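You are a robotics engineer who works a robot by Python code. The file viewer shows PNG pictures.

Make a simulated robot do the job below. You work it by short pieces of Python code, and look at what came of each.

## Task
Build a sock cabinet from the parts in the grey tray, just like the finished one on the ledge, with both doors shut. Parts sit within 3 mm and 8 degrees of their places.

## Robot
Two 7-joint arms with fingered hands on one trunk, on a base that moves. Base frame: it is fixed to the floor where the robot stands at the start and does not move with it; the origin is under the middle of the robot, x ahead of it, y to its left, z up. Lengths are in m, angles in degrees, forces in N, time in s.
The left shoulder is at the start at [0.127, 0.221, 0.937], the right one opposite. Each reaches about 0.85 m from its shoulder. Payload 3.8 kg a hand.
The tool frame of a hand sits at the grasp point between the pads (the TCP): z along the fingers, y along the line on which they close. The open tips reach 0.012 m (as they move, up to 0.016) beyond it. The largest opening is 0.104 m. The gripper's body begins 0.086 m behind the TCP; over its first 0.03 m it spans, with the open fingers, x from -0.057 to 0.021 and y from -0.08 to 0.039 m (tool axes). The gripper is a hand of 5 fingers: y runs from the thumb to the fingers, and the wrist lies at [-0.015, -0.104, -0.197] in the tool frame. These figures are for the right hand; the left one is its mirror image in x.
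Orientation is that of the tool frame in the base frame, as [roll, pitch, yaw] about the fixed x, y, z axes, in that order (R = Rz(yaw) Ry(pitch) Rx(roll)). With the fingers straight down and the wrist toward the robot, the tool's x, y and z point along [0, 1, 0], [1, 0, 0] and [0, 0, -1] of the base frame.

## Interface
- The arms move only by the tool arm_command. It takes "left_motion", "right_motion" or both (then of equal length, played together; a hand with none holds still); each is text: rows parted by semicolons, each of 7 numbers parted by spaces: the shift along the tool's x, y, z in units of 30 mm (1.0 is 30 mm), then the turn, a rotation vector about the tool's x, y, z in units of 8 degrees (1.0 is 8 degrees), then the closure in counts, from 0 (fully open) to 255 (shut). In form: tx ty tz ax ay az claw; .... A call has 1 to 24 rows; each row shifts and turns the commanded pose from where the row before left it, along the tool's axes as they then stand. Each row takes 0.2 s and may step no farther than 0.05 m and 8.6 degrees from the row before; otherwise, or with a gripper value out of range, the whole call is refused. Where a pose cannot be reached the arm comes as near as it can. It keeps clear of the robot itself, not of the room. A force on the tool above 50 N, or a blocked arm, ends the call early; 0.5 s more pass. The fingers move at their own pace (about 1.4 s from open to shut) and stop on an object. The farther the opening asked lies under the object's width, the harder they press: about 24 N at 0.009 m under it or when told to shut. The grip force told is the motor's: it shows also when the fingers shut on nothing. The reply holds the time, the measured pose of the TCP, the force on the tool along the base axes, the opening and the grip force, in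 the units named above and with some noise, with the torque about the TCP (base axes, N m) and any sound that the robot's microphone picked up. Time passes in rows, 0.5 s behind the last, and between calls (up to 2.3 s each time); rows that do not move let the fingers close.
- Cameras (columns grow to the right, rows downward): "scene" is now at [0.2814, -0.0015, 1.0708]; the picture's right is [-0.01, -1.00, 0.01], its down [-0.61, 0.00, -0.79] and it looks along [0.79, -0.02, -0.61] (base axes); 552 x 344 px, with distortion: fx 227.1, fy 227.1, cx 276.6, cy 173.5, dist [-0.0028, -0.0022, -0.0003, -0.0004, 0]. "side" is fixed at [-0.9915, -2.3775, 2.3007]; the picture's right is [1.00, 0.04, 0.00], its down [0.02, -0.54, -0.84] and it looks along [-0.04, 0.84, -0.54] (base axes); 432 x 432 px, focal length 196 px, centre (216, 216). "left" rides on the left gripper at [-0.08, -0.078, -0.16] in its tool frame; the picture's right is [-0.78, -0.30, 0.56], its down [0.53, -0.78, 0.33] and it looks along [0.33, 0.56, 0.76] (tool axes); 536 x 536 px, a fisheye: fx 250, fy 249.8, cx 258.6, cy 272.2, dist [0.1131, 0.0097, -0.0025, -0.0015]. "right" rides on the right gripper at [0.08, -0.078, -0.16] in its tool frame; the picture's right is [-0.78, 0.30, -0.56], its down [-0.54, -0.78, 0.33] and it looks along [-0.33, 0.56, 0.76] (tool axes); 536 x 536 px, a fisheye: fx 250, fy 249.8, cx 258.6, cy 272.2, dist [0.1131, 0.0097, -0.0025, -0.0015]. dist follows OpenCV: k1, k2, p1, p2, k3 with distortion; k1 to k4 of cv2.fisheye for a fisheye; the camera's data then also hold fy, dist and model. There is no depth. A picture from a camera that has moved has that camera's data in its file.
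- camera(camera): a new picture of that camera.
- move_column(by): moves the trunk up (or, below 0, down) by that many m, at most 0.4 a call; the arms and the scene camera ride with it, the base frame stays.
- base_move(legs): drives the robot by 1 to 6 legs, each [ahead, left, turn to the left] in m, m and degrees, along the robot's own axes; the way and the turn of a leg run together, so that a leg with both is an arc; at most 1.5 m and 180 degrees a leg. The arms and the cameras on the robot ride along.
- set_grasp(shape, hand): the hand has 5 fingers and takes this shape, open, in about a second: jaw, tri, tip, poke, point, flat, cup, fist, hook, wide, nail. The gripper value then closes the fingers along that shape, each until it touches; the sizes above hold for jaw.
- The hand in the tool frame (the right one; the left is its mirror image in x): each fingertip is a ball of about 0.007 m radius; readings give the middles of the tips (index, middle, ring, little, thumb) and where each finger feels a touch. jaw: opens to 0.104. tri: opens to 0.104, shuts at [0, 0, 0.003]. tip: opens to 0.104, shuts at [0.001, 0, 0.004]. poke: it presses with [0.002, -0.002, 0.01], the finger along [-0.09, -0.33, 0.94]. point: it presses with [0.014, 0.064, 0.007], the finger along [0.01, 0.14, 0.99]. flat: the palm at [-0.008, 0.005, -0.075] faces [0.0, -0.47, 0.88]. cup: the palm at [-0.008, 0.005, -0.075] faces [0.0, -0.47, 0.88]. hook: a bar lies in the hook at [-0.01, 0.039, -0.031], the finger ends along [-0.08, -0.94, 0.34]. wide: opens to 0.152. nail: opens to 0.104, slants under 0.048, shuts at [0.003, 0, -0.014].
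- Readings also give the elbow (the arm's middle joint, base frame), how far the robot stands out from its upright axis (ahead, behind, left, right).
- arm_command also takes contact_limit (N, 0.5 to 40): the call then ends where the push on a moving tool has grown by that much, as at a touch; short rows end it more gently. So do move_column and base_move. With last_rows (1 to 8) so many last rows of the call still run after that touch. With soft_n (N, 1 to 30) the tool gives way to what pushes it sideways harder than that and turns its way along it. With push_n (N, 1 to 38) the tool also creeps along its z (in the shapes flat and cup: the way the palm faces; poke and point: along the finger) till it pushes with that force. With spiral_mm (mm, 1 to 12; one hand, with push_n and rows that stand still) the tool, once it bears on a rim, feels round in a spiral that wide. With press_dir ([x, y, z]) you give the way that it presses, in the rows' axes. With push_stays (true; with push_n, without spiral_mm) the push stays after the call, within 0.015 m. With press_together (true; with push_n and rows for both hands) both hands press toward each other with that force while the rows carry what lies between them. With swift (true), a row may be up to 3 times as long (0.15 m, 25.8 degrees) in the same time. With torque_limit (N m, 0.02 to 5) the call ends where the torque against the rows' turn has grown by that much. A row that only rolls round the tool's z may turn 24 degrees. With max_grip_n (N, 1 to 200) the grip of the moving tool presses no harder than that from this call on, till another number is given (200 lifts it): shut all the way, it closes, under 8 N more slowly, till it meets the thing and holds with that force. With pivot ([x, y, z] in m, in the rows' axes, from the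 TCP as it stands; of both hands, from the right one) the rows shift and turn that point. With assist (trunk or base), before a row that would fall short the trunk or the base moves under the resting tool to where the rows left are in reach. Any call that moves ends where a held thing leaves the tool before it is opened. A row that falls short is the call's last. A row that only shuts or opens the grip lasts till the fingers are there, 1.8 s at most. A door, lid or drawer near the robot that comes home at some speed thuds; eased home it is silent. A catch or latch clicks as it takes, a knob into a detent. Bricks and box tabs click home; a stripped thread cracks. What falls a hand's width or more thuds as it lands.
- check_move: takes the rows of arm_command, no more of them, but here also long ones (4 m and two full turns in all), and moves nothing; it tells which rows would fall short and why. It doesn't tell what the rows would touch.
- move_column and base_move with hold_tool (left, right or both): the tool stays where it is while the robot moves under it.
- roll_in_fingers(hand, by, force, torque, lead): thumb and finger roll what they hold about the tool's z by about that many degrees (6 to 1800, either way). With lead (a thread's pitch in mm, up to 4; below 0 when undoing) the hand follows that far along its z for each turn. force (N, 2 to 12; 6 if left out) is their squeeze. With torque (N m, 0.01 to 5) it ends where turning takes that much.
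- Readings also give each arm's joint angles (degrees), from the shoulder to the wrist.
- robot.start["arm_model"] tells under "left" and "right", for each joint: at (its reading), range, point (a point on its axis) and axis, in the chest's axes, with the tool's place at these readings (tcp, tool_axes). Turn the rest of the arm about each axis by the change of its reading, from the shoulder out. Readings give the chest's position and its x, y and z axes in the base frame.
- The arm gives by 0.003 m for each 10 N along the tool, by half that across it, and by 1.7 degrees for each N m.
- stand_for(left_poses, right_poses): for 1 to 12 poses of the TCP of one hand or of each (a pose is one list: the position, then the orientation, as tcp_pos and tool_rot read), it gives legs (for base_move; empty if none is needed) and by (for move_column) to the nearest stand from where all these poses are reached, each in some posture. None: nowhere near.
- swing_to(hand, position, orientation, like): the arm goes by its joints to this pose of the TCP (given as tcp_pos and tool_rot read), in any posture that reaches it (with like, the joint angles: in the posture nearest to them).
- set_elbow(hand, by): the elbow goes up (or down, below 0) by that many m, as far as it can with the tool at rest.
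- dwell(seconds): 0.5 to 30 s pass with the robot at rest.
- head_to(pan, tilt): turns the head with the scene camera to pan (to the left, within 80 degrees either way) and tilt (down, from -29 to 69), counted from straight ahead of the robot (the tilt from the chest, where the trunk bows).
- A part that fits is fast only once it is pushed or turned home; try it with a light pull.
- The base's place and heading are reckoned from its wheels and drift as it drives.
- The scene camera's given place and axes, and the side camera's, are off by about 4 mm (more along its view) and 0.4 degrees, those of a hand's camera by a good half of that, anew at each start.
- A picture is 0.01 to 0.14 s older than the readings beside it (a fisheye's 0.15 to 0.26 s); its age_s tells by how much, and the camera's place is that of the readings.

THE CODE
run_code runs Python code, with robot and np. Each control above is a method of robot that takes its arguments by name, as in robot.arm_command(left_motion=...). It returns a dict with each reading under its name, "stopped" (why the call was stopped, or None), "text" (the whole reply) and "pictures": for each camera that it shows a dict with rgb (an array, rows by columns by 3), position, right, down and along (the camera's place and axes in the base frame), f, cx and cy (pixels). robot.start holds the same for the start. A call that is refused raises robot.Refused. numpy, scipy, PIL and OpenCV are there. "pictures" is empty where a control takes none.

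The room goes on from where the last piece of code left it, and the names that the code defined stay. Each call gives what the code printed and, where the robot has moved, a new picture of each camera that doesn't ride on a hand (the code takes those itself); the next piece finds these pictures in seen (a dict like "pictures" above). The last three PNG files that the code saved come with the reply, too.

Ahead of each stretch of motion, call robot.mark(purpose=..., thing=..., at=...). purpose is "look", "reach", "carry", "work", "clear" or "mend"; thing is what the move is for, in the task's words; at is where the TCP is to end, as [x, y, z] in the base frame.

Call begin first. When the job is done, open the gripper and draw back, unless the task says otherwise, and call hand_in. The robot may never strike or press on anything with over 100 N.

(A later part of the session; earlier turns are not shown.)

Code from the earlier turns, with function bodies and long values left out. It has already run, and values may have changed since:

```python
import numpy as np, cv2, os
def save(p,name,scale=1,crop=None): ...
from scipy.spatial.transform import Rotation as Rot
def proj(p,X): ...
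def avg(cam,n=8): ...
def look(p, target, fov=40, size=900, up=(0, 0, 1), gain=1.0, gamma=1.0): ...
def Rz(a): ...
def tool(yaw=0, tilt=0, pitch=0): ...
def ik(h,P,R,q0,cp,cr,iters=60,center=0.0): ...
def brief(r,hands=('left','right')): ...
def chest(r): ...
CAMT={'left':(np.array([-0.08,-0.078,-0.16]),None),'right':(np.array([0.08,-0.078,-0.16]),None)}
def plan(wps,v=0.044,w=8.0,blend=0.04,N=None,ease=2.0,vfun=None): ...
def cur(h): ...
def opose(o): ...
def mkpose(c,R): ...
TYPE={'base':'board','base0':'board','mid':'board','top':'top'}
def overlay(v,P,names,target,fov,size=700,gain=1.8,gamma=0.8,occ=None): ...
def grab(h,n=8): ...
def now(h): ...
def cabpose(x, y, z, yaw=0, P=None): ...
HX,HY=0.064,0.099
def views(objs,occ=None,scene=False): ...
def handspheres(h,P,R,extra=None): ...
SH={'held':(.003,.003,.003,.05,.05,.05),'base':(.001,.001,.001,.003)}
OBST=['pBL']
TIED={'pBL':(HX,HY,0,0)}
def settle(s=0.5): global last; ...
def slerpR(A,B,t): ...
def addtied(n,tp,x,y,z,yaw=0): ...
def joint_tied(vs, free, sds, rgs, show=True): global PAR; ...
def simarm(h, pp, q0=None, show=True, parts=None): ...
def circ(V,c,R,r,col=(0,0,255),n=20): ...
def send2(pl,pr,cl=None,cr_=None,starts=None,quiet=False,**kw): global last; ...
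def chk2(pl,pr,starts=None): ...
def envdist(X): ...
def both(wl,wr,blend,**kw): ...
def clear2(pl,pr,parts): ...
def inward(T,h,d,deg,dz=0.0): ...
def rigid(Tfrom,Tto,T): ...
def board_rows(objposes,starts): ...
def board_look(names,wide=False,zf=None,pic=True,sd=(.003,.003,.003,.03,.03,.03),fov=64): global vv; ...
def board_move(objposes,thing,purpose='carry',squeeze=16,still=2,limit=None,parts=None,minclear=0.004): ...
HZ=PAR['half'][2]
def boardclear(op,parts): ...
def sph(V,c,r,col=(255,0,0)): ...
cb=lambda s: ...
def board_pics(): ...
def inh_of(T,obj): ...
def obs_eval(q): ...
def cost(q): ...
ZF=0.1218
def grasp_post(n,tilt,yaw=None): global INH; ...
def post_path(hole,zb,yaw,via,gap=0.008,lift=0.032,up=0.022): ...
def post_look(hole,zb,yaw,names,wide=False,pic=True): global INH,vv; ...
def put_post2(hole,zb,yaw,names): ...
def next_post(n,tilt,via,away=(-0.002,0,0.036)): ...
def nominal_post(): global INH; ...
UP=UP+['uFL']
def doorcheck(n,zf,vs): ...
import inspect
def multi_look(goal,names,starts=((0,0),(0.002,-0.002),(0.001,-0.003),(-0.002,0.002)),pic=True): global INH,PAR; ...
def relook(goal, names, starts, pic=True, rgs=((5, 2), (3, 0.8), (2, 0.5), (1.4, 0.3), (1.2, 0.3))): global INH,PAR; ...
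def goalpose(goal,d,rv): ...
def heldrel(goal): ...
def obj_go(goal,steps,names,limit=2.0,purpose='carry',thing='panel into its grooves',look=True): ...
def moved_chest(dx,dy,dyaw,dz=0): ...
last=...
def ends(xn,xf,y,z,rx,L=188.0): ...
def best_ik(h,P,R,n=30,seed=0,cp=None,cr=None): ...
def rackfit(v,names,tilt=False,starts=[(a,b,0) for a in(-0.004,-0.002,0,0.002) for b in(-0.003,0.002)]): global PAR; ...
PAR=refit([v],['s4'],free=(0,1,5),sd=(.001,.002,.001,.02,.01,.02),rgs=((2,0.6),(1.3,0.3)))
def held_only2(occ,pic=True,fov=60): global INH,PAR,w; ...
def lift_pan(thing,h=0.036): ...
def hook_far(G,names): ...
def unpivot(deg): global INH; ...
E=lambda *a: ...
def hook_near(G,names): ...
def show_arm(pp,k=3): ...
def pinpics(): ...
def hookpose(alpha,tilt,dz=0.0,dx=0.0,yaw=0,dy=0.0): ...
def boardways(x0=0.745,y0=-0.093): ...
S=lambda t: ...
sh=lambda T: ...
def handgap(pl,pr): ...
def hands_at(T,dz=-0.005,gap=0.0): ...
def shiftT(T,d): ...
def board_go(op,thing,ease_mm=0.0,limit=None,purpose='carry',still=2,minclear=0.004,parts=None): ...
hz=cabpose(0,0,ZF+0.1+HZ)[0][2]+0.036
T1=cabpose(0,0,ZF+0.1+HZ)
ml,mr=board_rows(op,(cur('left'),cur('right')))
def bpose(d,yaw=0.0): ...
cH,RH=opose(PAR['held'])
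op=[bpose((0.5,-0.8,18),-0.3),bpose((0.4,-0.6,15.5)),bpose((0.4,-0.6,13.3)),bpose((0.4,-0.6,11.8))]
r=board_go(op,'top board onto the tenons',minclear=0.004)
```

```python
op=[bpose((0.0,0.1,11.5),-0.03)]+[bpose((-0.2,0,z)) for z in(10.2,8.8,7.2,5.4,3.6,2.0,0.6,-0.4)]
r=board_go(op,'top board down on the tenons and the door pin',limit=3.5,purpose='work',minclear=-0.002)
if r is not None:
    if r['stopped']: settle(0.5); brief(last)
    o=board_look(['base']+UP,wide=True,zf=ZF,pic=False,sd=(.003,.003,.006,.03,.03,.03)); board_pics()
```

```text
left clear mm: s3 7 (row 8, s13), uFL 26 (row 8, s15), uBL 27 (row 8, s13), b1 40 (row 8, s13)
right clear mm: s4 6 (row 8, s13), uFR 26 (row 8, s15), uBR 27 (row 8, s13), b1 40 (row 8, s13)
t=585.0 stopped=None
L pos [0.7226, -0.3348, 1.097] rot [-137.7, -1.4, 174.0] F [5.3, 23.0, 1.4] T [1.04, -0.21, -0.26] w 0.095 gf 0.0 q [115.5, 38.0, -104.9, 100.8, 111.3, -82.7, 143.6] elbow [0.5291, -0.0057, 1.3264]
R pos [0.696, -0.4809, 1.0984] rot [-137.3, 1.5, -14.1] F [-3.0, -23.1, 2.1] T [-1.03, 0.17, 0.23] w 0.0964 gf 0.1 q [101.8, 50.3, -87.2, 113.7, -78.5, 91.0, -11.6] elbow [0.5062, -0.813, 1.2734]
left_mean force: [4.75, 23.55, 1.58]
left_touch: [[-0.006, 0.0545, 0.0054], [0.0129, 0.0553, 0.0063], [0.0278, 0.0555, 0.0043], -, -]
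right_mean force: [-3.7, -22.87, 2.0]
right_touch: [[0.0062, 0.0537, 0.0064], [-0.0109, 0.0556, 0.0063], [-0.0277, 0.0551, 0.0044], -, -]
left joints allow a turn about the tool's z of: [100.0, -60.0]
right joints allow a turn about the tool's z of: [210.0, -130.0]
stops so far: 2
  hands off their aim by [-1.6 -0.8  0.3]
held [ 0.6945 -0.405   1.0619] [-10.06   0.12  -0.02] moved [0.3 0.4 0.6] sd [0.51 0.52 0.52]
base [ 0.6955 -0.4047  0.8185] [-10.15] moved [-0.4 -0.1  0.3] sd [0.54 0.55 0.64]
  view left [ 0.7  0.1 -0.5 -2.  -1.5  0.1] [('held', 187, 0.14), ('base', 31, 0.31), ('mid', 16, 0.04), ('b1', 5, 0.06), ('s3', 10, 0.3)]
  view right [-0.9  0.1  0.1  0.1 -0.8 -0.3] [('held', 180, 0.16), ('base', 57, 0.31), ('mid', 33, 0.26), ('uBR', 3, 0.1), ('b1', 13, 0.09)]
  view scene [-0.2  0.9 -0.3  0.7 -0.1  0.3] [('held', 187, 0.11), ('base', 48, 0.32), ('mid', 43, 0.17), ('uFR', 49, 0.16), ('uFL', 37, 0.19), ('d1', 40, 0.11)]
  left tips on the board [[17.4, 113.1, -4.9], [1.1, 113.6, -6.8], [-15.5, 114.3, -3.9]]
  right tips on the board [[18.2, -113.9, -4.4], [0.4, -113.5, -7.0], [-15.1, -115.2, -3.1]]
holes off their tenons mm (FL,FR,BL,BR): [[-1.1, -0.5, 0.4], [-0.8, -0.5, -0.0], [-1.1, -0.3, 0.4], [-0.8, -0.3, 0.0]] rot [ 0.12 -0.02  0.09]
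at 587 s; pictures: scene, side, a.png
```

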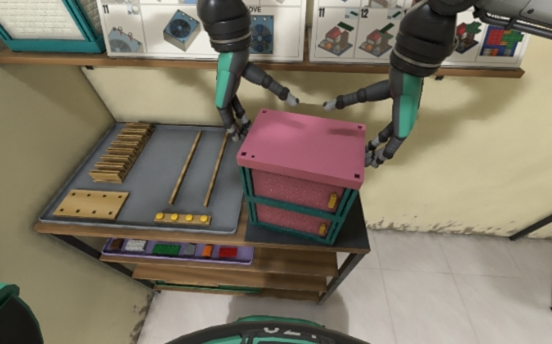

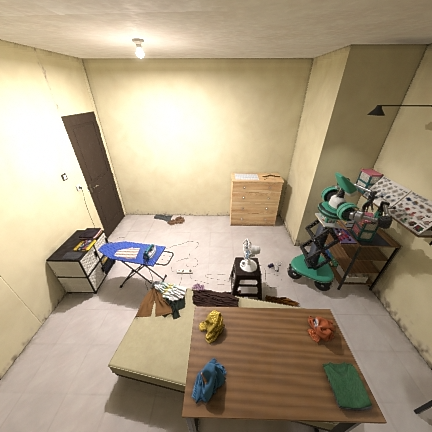

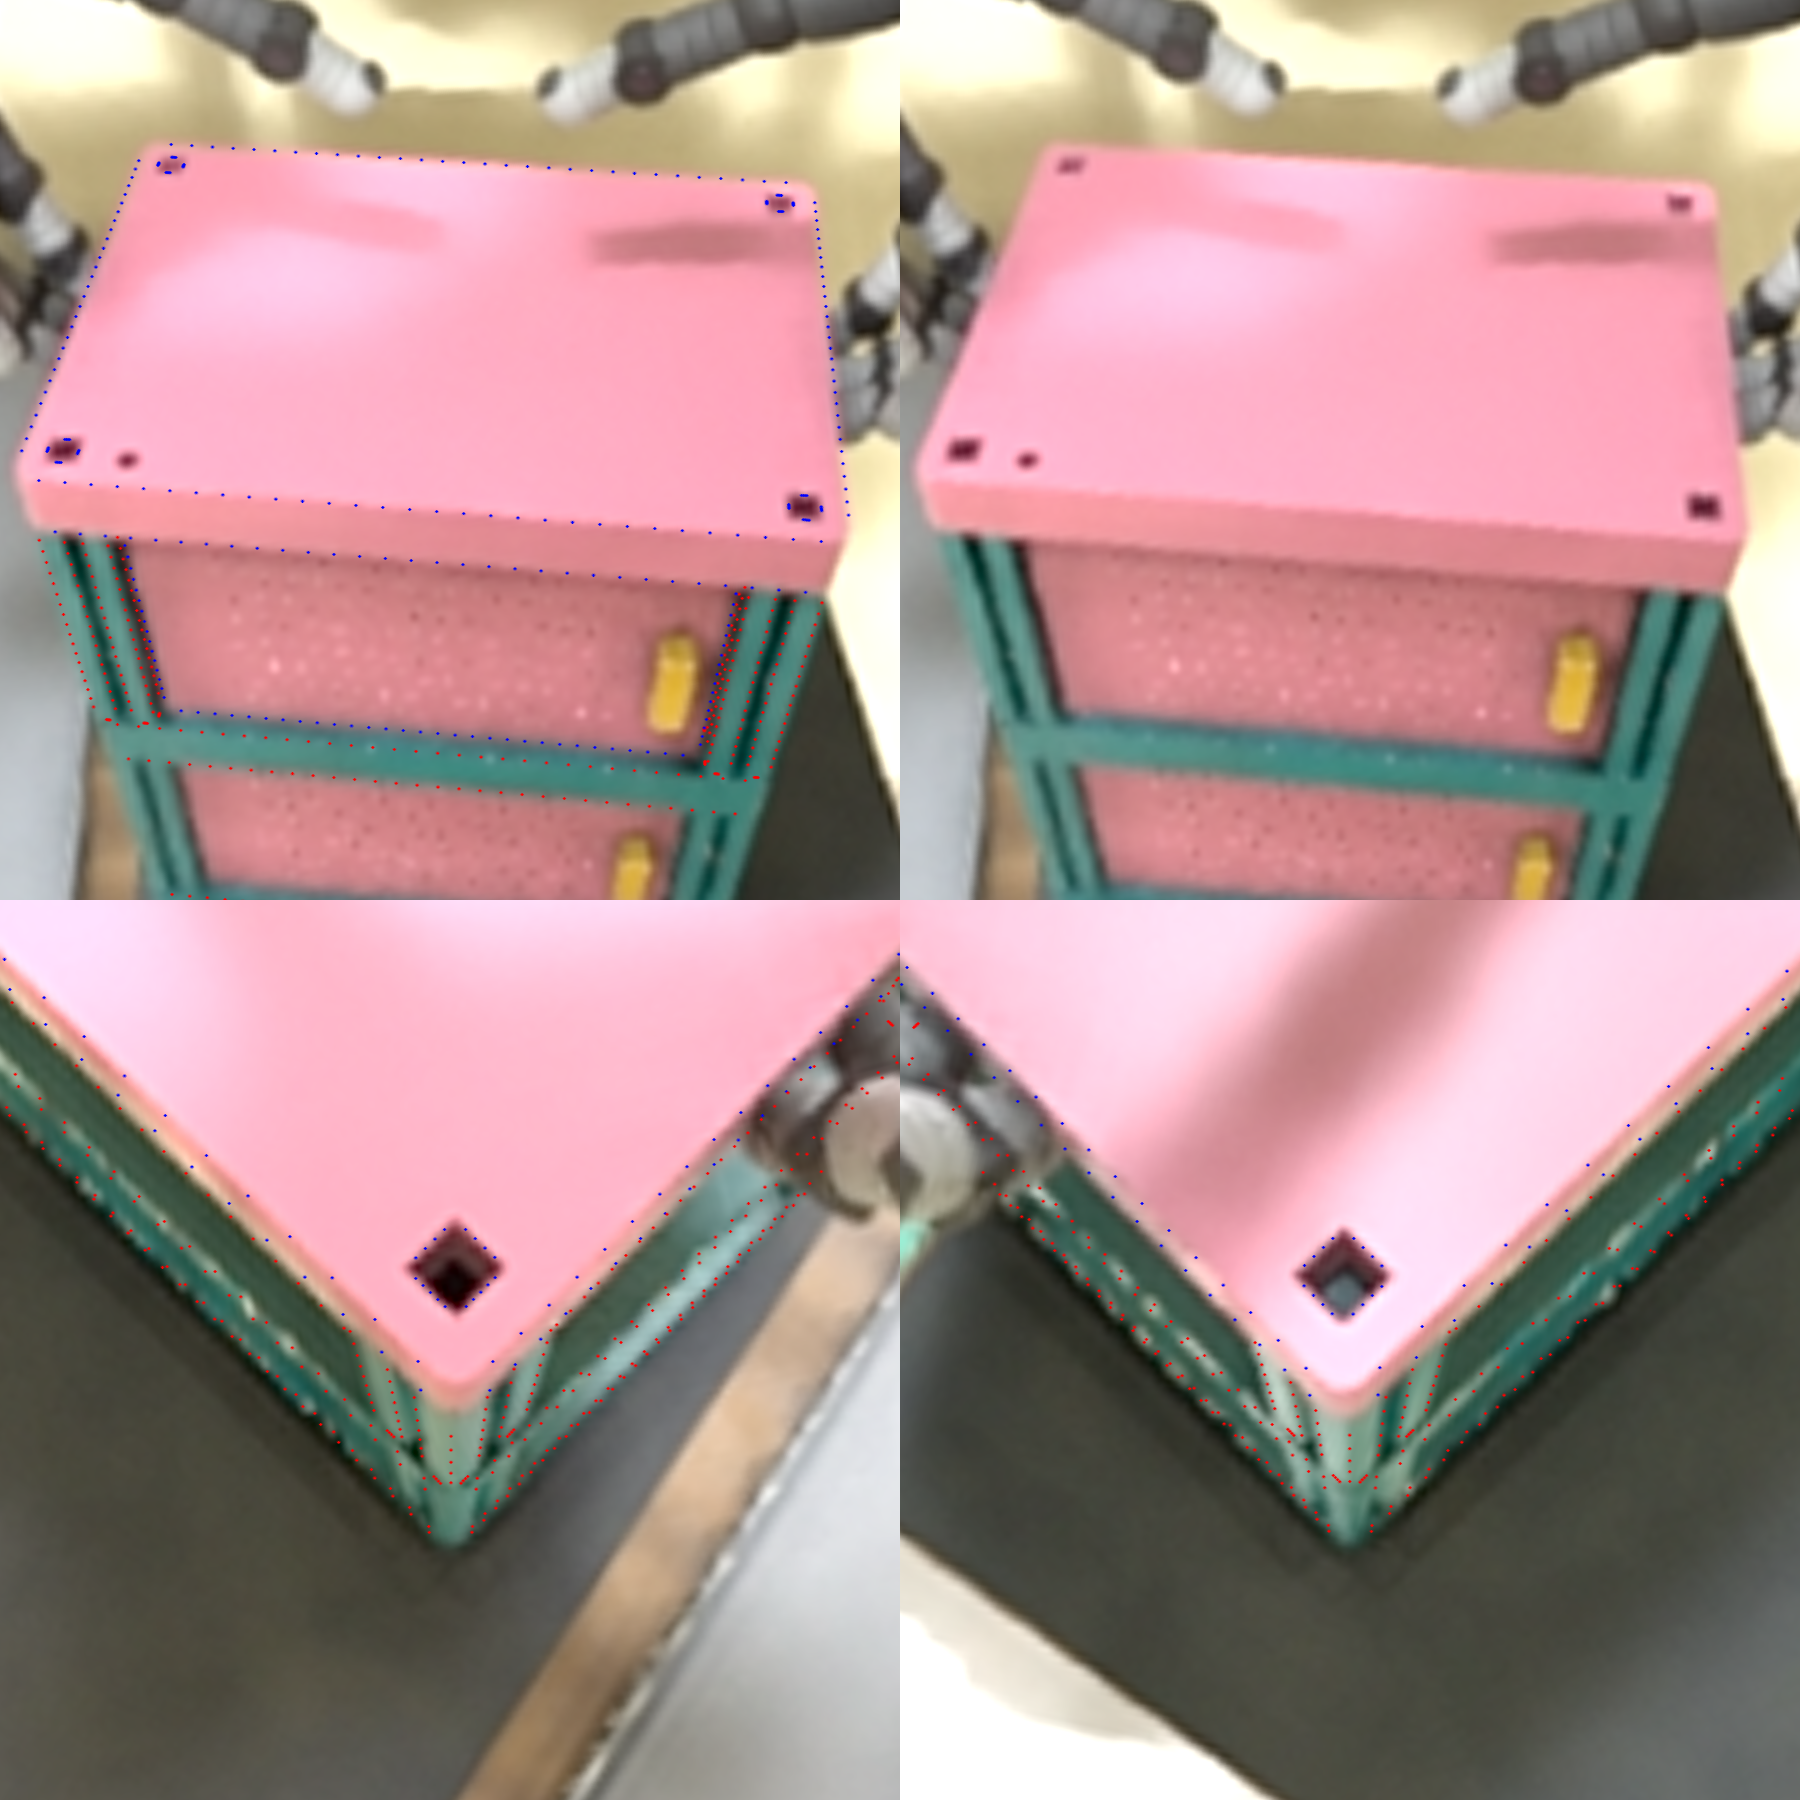

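```python
TYPE['top']='top'; addtied('top','top',0,0,ZF+0.1+HZ,0); print(PAR['top'],PAR['mid'],TIED['mid'])
cp,cr=chest(last); ZT=ZF+0.1+2*HZ
HOLES={'FL':(-HX,HY),'FR':(-HX,-HY),'BL':(HX,HY),'BR':(HX,-HY)}
NAILX=np.array([[-0.005,0.05,-0.035,0.012],[0,-0.045,-0.035,0.014]])
for k,(x,y) in HOLES.items():
    P=cabpose(x,y,ZT)[0]
    for yaw in(-145,-100,-55,-10,35):
        R=tool(yaw); q,e,m,pts=ik('left',P,R,[110,50,-105,120,80,-70,70+yaw*0.9],cp,cr,iters=200,center=0.03)
        X,r_=handspheres('left',P+[0,0,0.012],R,NAILX); X2,_=handspheres('left',P,R,NAILX); d=envdist(np.vstack([X,X2])); r_=np.r_[r_,r_]
        print(k,yaw,'e %.1f m %.0f w %.3f'%(e*1000,m,np.linalg.norm(pts[5]-pts[1])),q.round(0),'ledge %.0f poster %.0f'%((d['ledge']-r_).min()*1000,(d['poster']-r_).min()*1000))
for y in(-0.04,-0.16):
    for yaw in(1,-44,-89):
        q,e,m,pts=ik('left',np.array([0.642,y,0.81]),tool(yaw),[90,70,-110,110,40,-50,70+yaw*0.9],cp,cr,iters=200,center=0.03); print('pick',y,yaw,'e %.1f m %.0f w %.3f'%(e*1000,m,np.linalg.norm(pts[5]-pts[1])),q.round(0))
```

```text
[ 0.6955 -0.4047  1.0617 -0.1771  0.      0.    ] [ 0.6955 -0.4047  0.9403 -0.1771  0.      0.    ] (0, 0, np.float64(0.11108156685021717), 0)
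FL -145 e 0.0 m 25 w 0.454 [ 99.  42. -93.  97. 132. -90. -89.] ledge 104 poster 105
FL -100 e 0.0 m 30 w 0.387 [ 99.  57. -92. 114. 121. -65. -48.] ledge 131 poster 128
FL -55 e 0.0 m 12 w 0.308 [105.  65. -96. 132.  88. -54.  14.] ledge 126 poster 118
FL -10 e 0.0 m 4 w 0.271 [ 113.   55. -103.  140.   63.  -75.   80.] ledge 134 poster 130
FL 35 e 0.0 m 13 w 0.315 [ 120.   34. -107.  131.   76.  -98.  128.] ledge 137 poster 151
FR -145 e 0.0 m 34 w 0.497 [ 95.  11. -88.  85. 127. -81. -73.] ledge 133 poster 141
FR -100 e 0.0 m 37 w 0.417 [ 97.  25. -89. 107. 107. -56. -21.] ledge 173 poster 164
FR -55 e 0.0 m 23 w 0.356 [105.  25. -95. 121.  72. -58.  50.] ledge 169 poster 154
FR -10 e 0.0 m 25 w 0.365 [114.  10. -99. 119.  68. -82. 103.] ledge 176 poster 166
FR 35 e 0.0 m 15 w 0.435 [ 118.   -6. -101.  102.   88. -100.  139.] ledge 179 poster 187
BL -145 e 0.0 m 12 w 0.582 [  97.   17.  -92.   53.  129. -103. -105.] ledge 16 poster -3
BL -100 e 0.0 m 41 w 0.514 [ 95.  37. -89.  80. 123. -73. -61.] ledge 12 poster 21
BL -55 e 0.0 m 41 w 0.435 [101.  47. -94. 103.  95. -53.   0.] ledge 1 poster 10
BL -10 e 0.0 m 32 w 0.397 [ 108.   42. -102.  112.   66.  -67.   67.] ledge 10 poster 23
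BL 35 e 0.0 m 24 w 0.434 [ 114.   25. -108.  103.   72.  -91.  112.] ledge 13 poster 44
BR -145 e 0.0 m 9 w 0.616 [  95.  -14.  -87.   28.  125. -100.  -98.] ledge 40 poster 34
BR -100 e 0.0 m 34 w 0.537 [ 94.  11. -86.  72. 114. -66. -43.] ledge 51 poster 57
BR -55 e 0.0 m 40 w 0.471 [101.  17. -94.  93.  82. -54.  26.] ledge 43 poster 47
BR -10 e 0.0 m 30 w 0.466 [ 109.    7. -100.   94.   68.  -74.   83.] ledge 51 poster 59
BR 35 e 0.0 m 13 w 0.528 [ 112.  -10. -105.   75.   80.  -95.  118.] ledge 54 poster 80
pick -0.04 1 e 0.0 m 24 w 0.362 [  72.   87. -114.  120.   15.  -34.   79.]
pick -0.04 -44 e 0.0 m 32 w 0.420 [  77.   87. -115.  106.  111.  -19.  -49.]
pick -0.04 -89 e 0.0 m 32 w 0.485 [  76.   75. -109.   89.  132.  -52. -102.]
pick -0.16 1 e 0.0 m 18 w 0.335 [  70.   70. -112.  126.   10.  -54.   92.]
pick -0.16 -44 e 0.0 m 27 w 0.375 [  75.   76. -114.  117.   53.  -20.   16.]
pick -0.16 -89 e 0.0 m 39 w 0.441 [  75.   68. -108.  101.  119.  -41.  -80.]
at 587 s; pictures: none, as the robot has not moved
```

```python
sl,sr=now('left'),now('right'); al,ar=cur('left'),cur('right'); Rc=cabpose(0,0,0)[1]; ey=Rc[:,1]
TLc=(np.array([0.642,-0.158,0.872]),tool(1.1)); Robs=Rot.from_euler('xyz',[-114,28,-3],degrees=True).as_matrix(); TRo=(np.array([0.665,-0.675,1.075]),Robs)
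print('right camera at',TRo[0]+Robs@CAMT['right'][0])
l1=(al[0]+ey*0.012+[0,0,0.001],sl[1]); r1=(ar[0]-ey*0.012+[0,0,0.001],sr[1])
rel_l=[(sl[0]+(l1[0]-sl[0])*t,sl[1]) for t in(0.2,0.42,0.66,1.0)]; rel_r=[(sr[0]+(r1[0]-sr[0])*t,sr[1]) for t in(0.2,0.42,0.66,1.0)]
wl=[l1,(l1[0]+ey*0.05+[-0.005,0,0.005],sl[1]),(np.array([0.70,-0.19,1.05]),slerpR(sl[1],TLc[1],0.3)),(np.array([0.665,-0.155,0.93]),slerpR(sl[1],TLc[1],0.8)),TLc]
wr=[r1,(r1[0]-ey*0.06+[0,0,0.004],slerpR(sr[1],Robs,0.1)),TRo]
pl,pr=both(wl,wr,0.04,v=0.042,vfun=(lambda p:0.016+0.5*min(np.linalg.norm(p-TLc[0]),np.linalg.norm(p-l1[0])),lambda p:0.042))
print(len(pl)); clear2(pl[1:],pr[1:],OBST); print(chk2(rel_l+pl,rel_r+pr,(sl,sr))); simarm('left',pl); simarm('right',pr); show_arm(pl,2)
```

```text
right camera at [ 0.7952 -0.7961  1.1569]
15
left clear mm: top 32 (row 0, s13), s3 42 (row 0, s13), uFL 45 (row 0, s14), uBL 49 (row 0, s13)
right clear mm: top 26 (row 0, s13), s4 36 (row 0, s13), uFR 42 (row 0, s14), ledge 44 (row 13, s11)
every row is in reach
arm: max err 0.0000, least margin 9, end q [  99.   74. -133.  135.   20.  -56.   91.] elbow [0.403 0.108 1.231]
  links clear mm: top 120 (row 11), uFL 129 (row 12), wall 133 (row 12)
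arm: max err 0.0000, least margin 12, end q [ 91.  75. -88.  91. -53. 103. -59.] elbow [ 0.404 -0.881  1.238]
  links clear mm: ledge 123 (row 14), poster 133 (row 14), top 206 (row 0)
   0 [ 0.725 -0.317  1.099] [ 115.   42. -105.  102.  112.  -82.  141.] 0.0 0.439
   2 [ 0.723 -0.262  1.093] [ 116.   50. -106.  105.  108.  -84.  132.] 0.0 0.426
   4 [ 0.707 -0.211  1.062] [ 116.   59. -110.  113.   97.  -82.  118.] 0.0 0.393
   6 [ 0.693 -0.184  1.026] [ 115.   65. -113.  120.   85.  -78.  107.] 0.0 0.361
   8 [ 0.681 -0.171  0.985] [ 112.   68. -118.  127.   70.  -72.  100.] 0.0 0.332
   10 [ 0.669 -0.16   0.944] [ 109.   72. -124.  132.   53.  -66.   93.] 0.0 0.309
   12 [ 0.652 -0.157  0.897] [ 103.   74. -130.  135.   32.  -59.   90.] 0.0 0.296
   14 [ 0.642 -0.158  0.872] [  99.   74. -133.  135.   20.  -56.   91.] 0.0 0.295
   14 [ 0.642 -0.158  0.872] [  99.   74. -133.  135.   20.  -56.   91.] 0.0 0.295
at 590 s; pictures: scene, side
```

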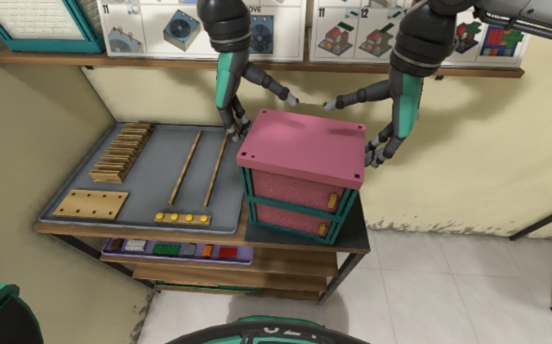

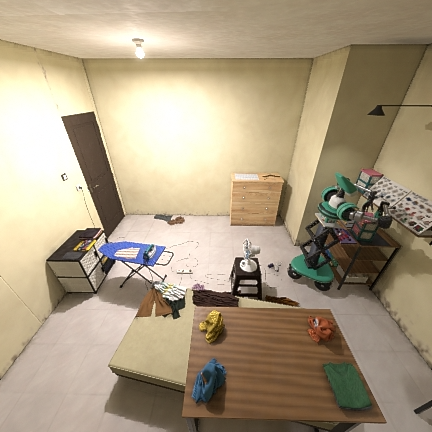

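```python
ts=(0.15,0.32,0.5,0.72,1.0)
rel_l=[(sl[0]+(l1[0]-sl[0])*t,sl[1]) for t in ts]; rel_r=[(sr[0]+(r1[0]-sr[0])*t,sr[1]) for t in ts]
robot.mark(purpose='clear',thing='top board',at=l1[0].tolist())
r=send2(rel_l,rel_r,0,0,starts=(sl,sr))
if not r['stopped'] and abs(r['left_ft_force'][1])<3 and abs(r['right_ft_force'][1])<3:
    robot.mark(purpose='reach',thing='cap',at=TLc[0].tolist())
    r=send2(pl+[pl[-1]]*2,pr+[pr[-1]]*2,0,0,starts=(rel_l[-1],rel_r[-1]))
    if not r['stopped']:
        v=dict(p=grab('left'),cam='left',old=0,occ=[]); vv=views(UP+['top'],OBST,scene=True)[1:]
        for w_ in vv: w_['objs']=UP+['top','base']
        joint_tied(vv,{'base':[0,1,2,3]},{'base':SH['base']},rgs=((3,0.8),(2,0.5),(1.4,0.3)))
        save(np.hstack([look(v['p'],np.array([0.642,-0.13,0.82]),36,900,gain=1.2)['rgb'],overlay(vv[0],PAR,UP+['top'],cabpose(0,0,ZT-0.04)[0],50,900,gain=1.3,occ=OBST)]),'a.png')
```

```text
t=591.1 stopped=None
L pos [0.7262, -0.323, 1.0981] rot [-135.5, -1.5, 173.9] F [1.4, 1.4, 0.4] T [0.05, -0.01, 0.0] w 0.0918 gf 0.0 q [114.7, 40.9, -104.3, 101.1, 111.7, -82.1, 141.1] elbow [0.5241, 0.0055, 1.3206]
R pos [0.6952, -0.4924, 1.0992] rot [-134.9, 1.5, -14.1] F [-0.9, -1.1, -0.5] T [-0.04, -0.01, 0.02] w 0.0941 gf 0.0 q [101.1, 54.1, -86.4, 115.4, -78.2, 89.5, -13.6] elbow [0.49, -0.8247, 1.2719]
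left_touch: [[-0.005, 0.0433, 0.0098], [0.0119, 0.0448, 0.0105], -, -, -]
right_touch: [[0.0057, 0.0431, 0.01], -, -, -, -]
left joints allow a turn about the tool's z of: [100.0, -70.0]
right joints allow a turn about the tool's z of: [210.0, -120.0]
stops so far: 2
   left err mm [ 1.5 -0.   0.1] deg [ 0.33  0.03 -0.25]
   right err mm [ 1.3  0.3 -0.2] deg [0.17 0.07 0.15]
t=594.9 stopped=None
L pos [0.6394, -0.16, 0.8734] rot [-180.0, 0.2, 91.1] F [0.6, 0.0, 0.0] T [0.03, 0.01, 0.0] w 0.0958 gf 0.1 q [91.3, 76.5, -124.2, 135.9, 20.9, -57.1, 86.9] elbow [0.3895, 0.112, 1.216]
R pos [0.6669, -0.6743, 1.0753] rot [-114.0, 28.0, -3.0] F [-0.4, -0.8, 0.6] T [-0.03, 0.0, -0.02] w 0.0975 gf 0.1 q [92.2, 74.3, -88.5, 90.8, -52.6, 103.3, -58.5] elbow [0.4064, -0.8787, 1.2372]
left_mean force: [-0.03, 0.03, -0.14]
right_mean force: [-0.06, -0.12, 0.06]
left joints allow a turn about the tool's z of: [40.0, -100.0]
right joints allow a turn about the tool's z of: [40.0, -100.0]
stops so far: 2
   left err mm [-2.6 -2.   1.4] deg [-0.2 -0.  -0. ]
   right err mm [1.9 0.7 0.3] deg [ 0.  0. -0.]
base [ 0.6957 -0.4049  0.8186] [-10.18] moved [ 0.2 -0.1  0.1] sd [0.61 0.62 0.6 ]
  view right [-0.   0.1 -0.1  0.4 -0.3 -0.3] [('mid', 55, 0.24), ('uBR', 116, 0.17), ('uFR', 57, 0.14), ('b1', 18, 0.11), ('s4', 13, 0.26), ('top', 195, 0.13), ('base', 41, 0.13)]
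  view scene [-0.2  0.3 -0.   0.3 -0.1 -0.1] [('mid', 43, 0.14), ('uFR', 52, 0.22), ('uFL', 44, 0.26), ('d1', 40, 0.14), ('top', 185, 0.09), ('base', 50, 0.31)]
at 597 s; pictures: scene, side, a.png
```

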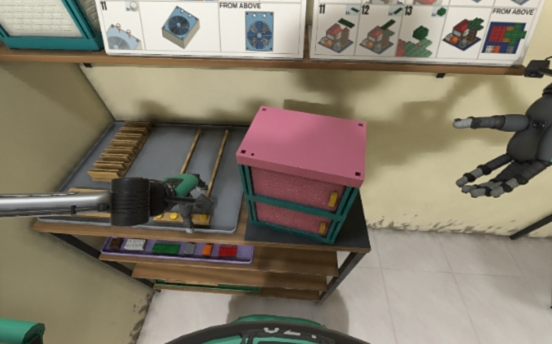

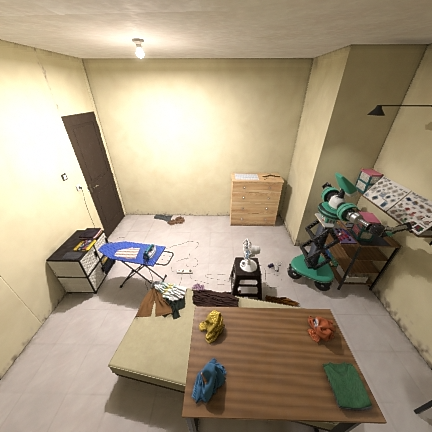

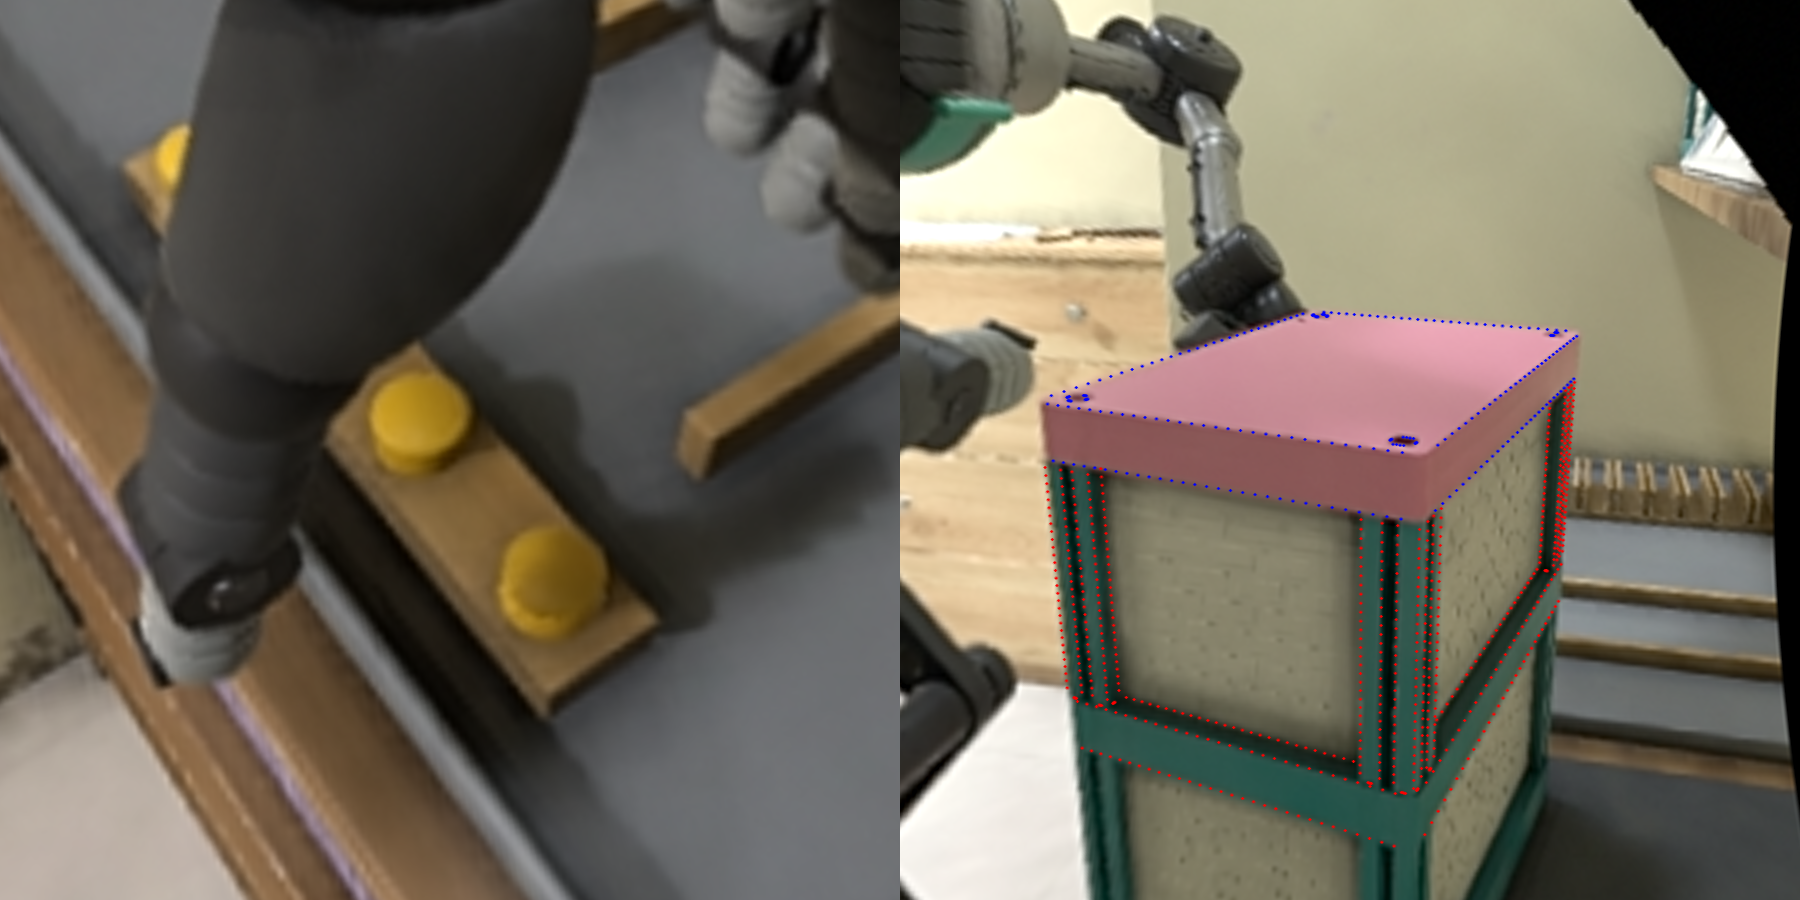

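```python
v=dict(p=grab('left',16),cam='left',old=0,occ=[])
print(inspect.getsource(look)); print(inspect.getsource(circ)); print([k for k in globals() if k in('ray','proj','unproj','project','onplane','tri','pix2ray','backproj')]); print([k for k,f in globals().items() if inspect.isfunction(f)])
save(np.hstack([look(v['p'],np.array([0.642,-0.158,0.822]),10,800,gain=1.5,gamma=0.9)['rgb'],look(v['p'],np.array([0.642,-0.118,0.822]),10,800,gain=1.3,gamma=0.9)['rgb']]),'a.png')
```

```text
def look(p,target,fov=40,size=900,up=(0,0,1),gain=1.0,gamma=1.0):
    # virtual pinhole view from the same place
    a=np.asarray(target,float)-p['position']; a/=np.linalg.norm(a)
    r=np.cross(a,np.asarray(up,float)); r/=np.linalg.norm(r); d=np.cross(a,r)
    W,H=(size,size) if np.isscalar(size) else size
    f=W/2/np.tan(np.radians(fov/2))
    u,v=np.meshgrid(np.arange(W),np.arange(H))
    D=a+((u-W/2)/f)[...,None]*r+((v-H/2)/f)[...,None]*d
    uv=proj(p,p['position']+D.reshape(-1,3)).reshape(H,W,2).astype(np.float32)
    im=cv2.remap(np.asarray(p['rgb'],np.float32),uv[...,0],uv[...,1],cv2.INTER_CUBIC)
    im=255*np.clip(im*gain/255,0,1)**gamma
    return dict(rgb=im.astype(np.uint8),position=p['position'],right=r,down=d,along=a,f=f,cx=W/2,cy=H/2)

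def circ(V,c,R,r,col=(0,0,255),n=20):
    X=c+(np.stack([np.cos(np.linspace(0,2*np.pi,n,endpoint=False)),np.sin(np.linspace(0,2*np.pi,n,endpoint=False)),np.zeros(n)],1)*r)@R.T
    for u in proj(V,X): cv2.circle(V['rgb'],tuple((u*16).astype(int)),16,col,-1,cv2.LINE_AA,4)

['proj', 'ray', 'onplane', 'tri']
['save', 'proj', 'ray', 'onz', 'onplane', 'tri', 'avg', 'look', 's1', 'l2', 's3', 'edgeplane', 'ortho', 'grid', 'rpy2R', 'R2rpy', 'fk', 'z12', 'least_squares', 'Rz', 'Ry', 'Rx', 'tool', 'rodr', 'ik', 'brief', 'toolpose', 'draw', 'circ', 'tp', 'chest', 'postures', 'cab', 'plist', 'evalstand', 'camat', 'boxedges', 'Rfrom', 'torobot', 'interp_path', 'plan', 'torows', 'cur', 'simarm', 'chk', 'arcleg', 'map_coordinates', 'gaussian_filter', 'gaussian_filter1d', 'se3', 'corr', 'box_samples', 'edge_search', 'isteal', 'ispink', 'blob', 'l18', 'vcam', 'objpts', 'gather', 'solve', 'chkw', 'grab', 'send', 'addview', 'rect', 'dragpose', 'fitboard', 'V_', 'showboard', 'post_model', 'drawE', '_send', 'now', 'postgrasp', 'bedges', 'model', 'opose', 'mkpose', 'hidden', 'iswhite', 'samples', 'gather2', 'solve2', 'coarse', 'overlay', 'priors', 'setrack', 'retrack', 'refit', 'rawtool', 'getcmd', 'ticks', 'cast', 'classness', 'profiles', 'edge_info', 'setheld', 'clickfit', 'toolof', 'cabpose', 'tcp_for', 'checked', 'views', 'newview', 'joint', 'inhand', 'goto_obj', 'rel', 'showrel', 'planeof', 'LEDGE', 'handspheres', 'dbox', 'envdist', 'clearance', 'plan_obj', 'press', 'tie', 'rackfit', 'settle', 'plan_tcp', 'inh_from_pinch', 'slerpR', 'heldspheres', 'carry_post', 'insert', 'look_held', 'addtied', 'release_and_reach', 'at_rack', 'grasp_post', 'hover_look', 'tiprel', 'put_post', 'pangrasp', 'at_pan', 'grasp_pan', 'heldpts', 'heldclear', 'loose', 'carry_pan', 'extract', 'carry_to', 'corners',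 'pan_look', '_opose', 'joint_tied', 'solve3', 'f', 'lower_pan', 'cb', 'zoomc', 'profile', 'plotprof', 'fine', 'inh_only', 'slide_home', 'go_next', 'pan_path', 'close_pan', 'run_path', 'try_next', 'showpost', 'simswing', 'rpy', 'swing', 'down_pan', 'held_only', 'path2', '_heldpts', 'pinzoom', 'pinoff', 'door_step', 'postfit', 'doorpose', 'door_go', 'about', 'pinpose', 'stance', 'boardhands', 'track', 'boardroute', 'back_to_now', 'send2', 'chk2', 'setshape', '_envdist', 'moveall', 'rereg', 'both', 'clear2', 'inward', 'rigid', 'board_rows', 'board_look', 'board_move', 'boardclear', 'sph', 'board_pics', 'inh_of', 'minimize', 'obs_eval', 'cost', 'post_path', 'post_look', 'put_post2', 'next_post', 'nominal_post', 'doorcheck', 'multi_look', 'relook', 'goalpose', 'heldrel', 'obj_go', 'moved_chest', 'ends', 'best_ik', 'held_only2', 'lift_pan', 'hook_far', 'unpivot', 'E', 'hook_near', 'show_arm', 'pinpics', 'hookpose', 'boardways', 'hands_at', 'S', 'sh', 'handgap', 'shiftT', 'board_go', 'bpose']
at 600 s; pictures: a.png
```

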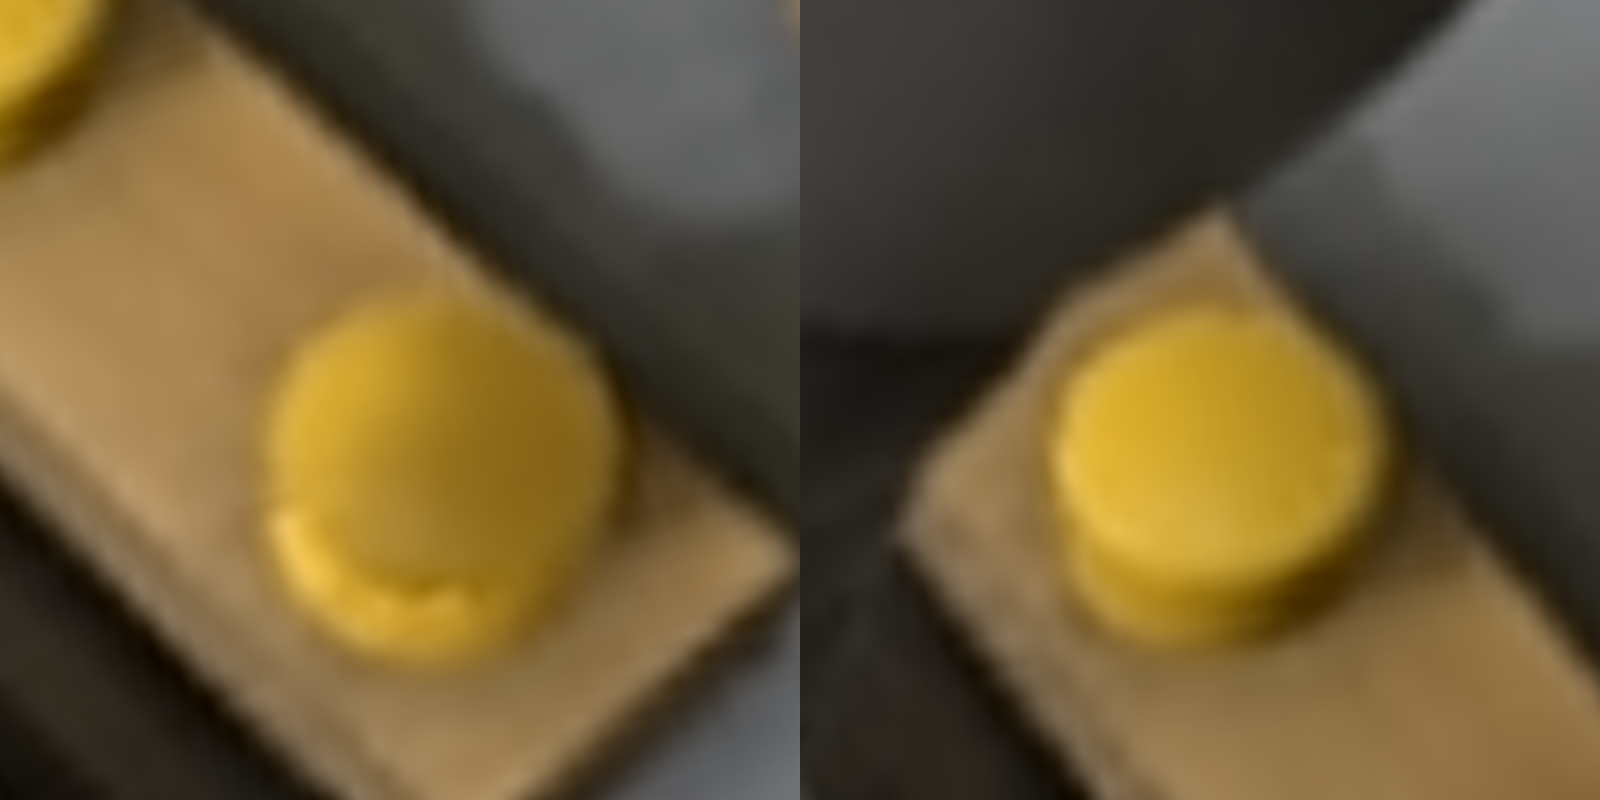

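```python
def plane_view(p,c,z,half=(0.035,0.045),ppm=12,gain=1.4):
    H,W=int(2*half[0]*1000*ppm),int(2*half[1]*1000*ppm); i,j=np.meshgrid(np.arange(H),np.arange(W),indexing='ij')
    X=np.stack([c[0]+half[0]-i/ppm/1000,c[1]+half[1]-j/ppm/1000,np.full(i.shape,z)],-1)
    uv=proj(p,X.reshape(-1,3)).reshape(H,W,2).astype(np.float32); im=np.clip(cv2.remap(np.asarray(p['rgb'],np.float32),uv[...,0],uv[...,1],cv2.INTER_CUBIC)*gain,0,255).astype(np.uint8)
    for x in np.arange(np.ceil((c[0]-half[0])*100),np.floor((c[0]+half[0])*100)+1)/100:
        r_=int((c[0]+half[0]-x)*1000*ppm); cv2.line(im,(0,r_),(25,r_),(255,0,0),1); cv2.putText(im,'%.2f'%x,(27,r_+4),0,0.45,(255,255,255),1)
    for y in np.arange(np.ceil((c[1]-half[1])*100),np.floor((c[1]+half[1])*100)+1)/100:
        c_=int((c[1]+half[1]-y)*1000*ppm); cv2.line(im,(c_,0),(c_,20),(255,0,0),1); cv2.putText(im,'%.2f'%y,(c_-20,34),0,0.45,(255,255,255),1)
    return im
print(v['p']['position'],vv[1]['p']['position'])
ps=avg('scene',12)
save(np.vstack([plane_view(v['p'],(0.642,-0.14),0.815,(0.03,0.06),14),plane_view(ps,(0.642,-0.14),0.815,(0.03,0.06),14)]),'a.png')
```

```text
[ 0.5651 -0.2414  1.0345] [ 0.376  -0.3804  1.3633]
at 602 s; pictures: a.png
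```

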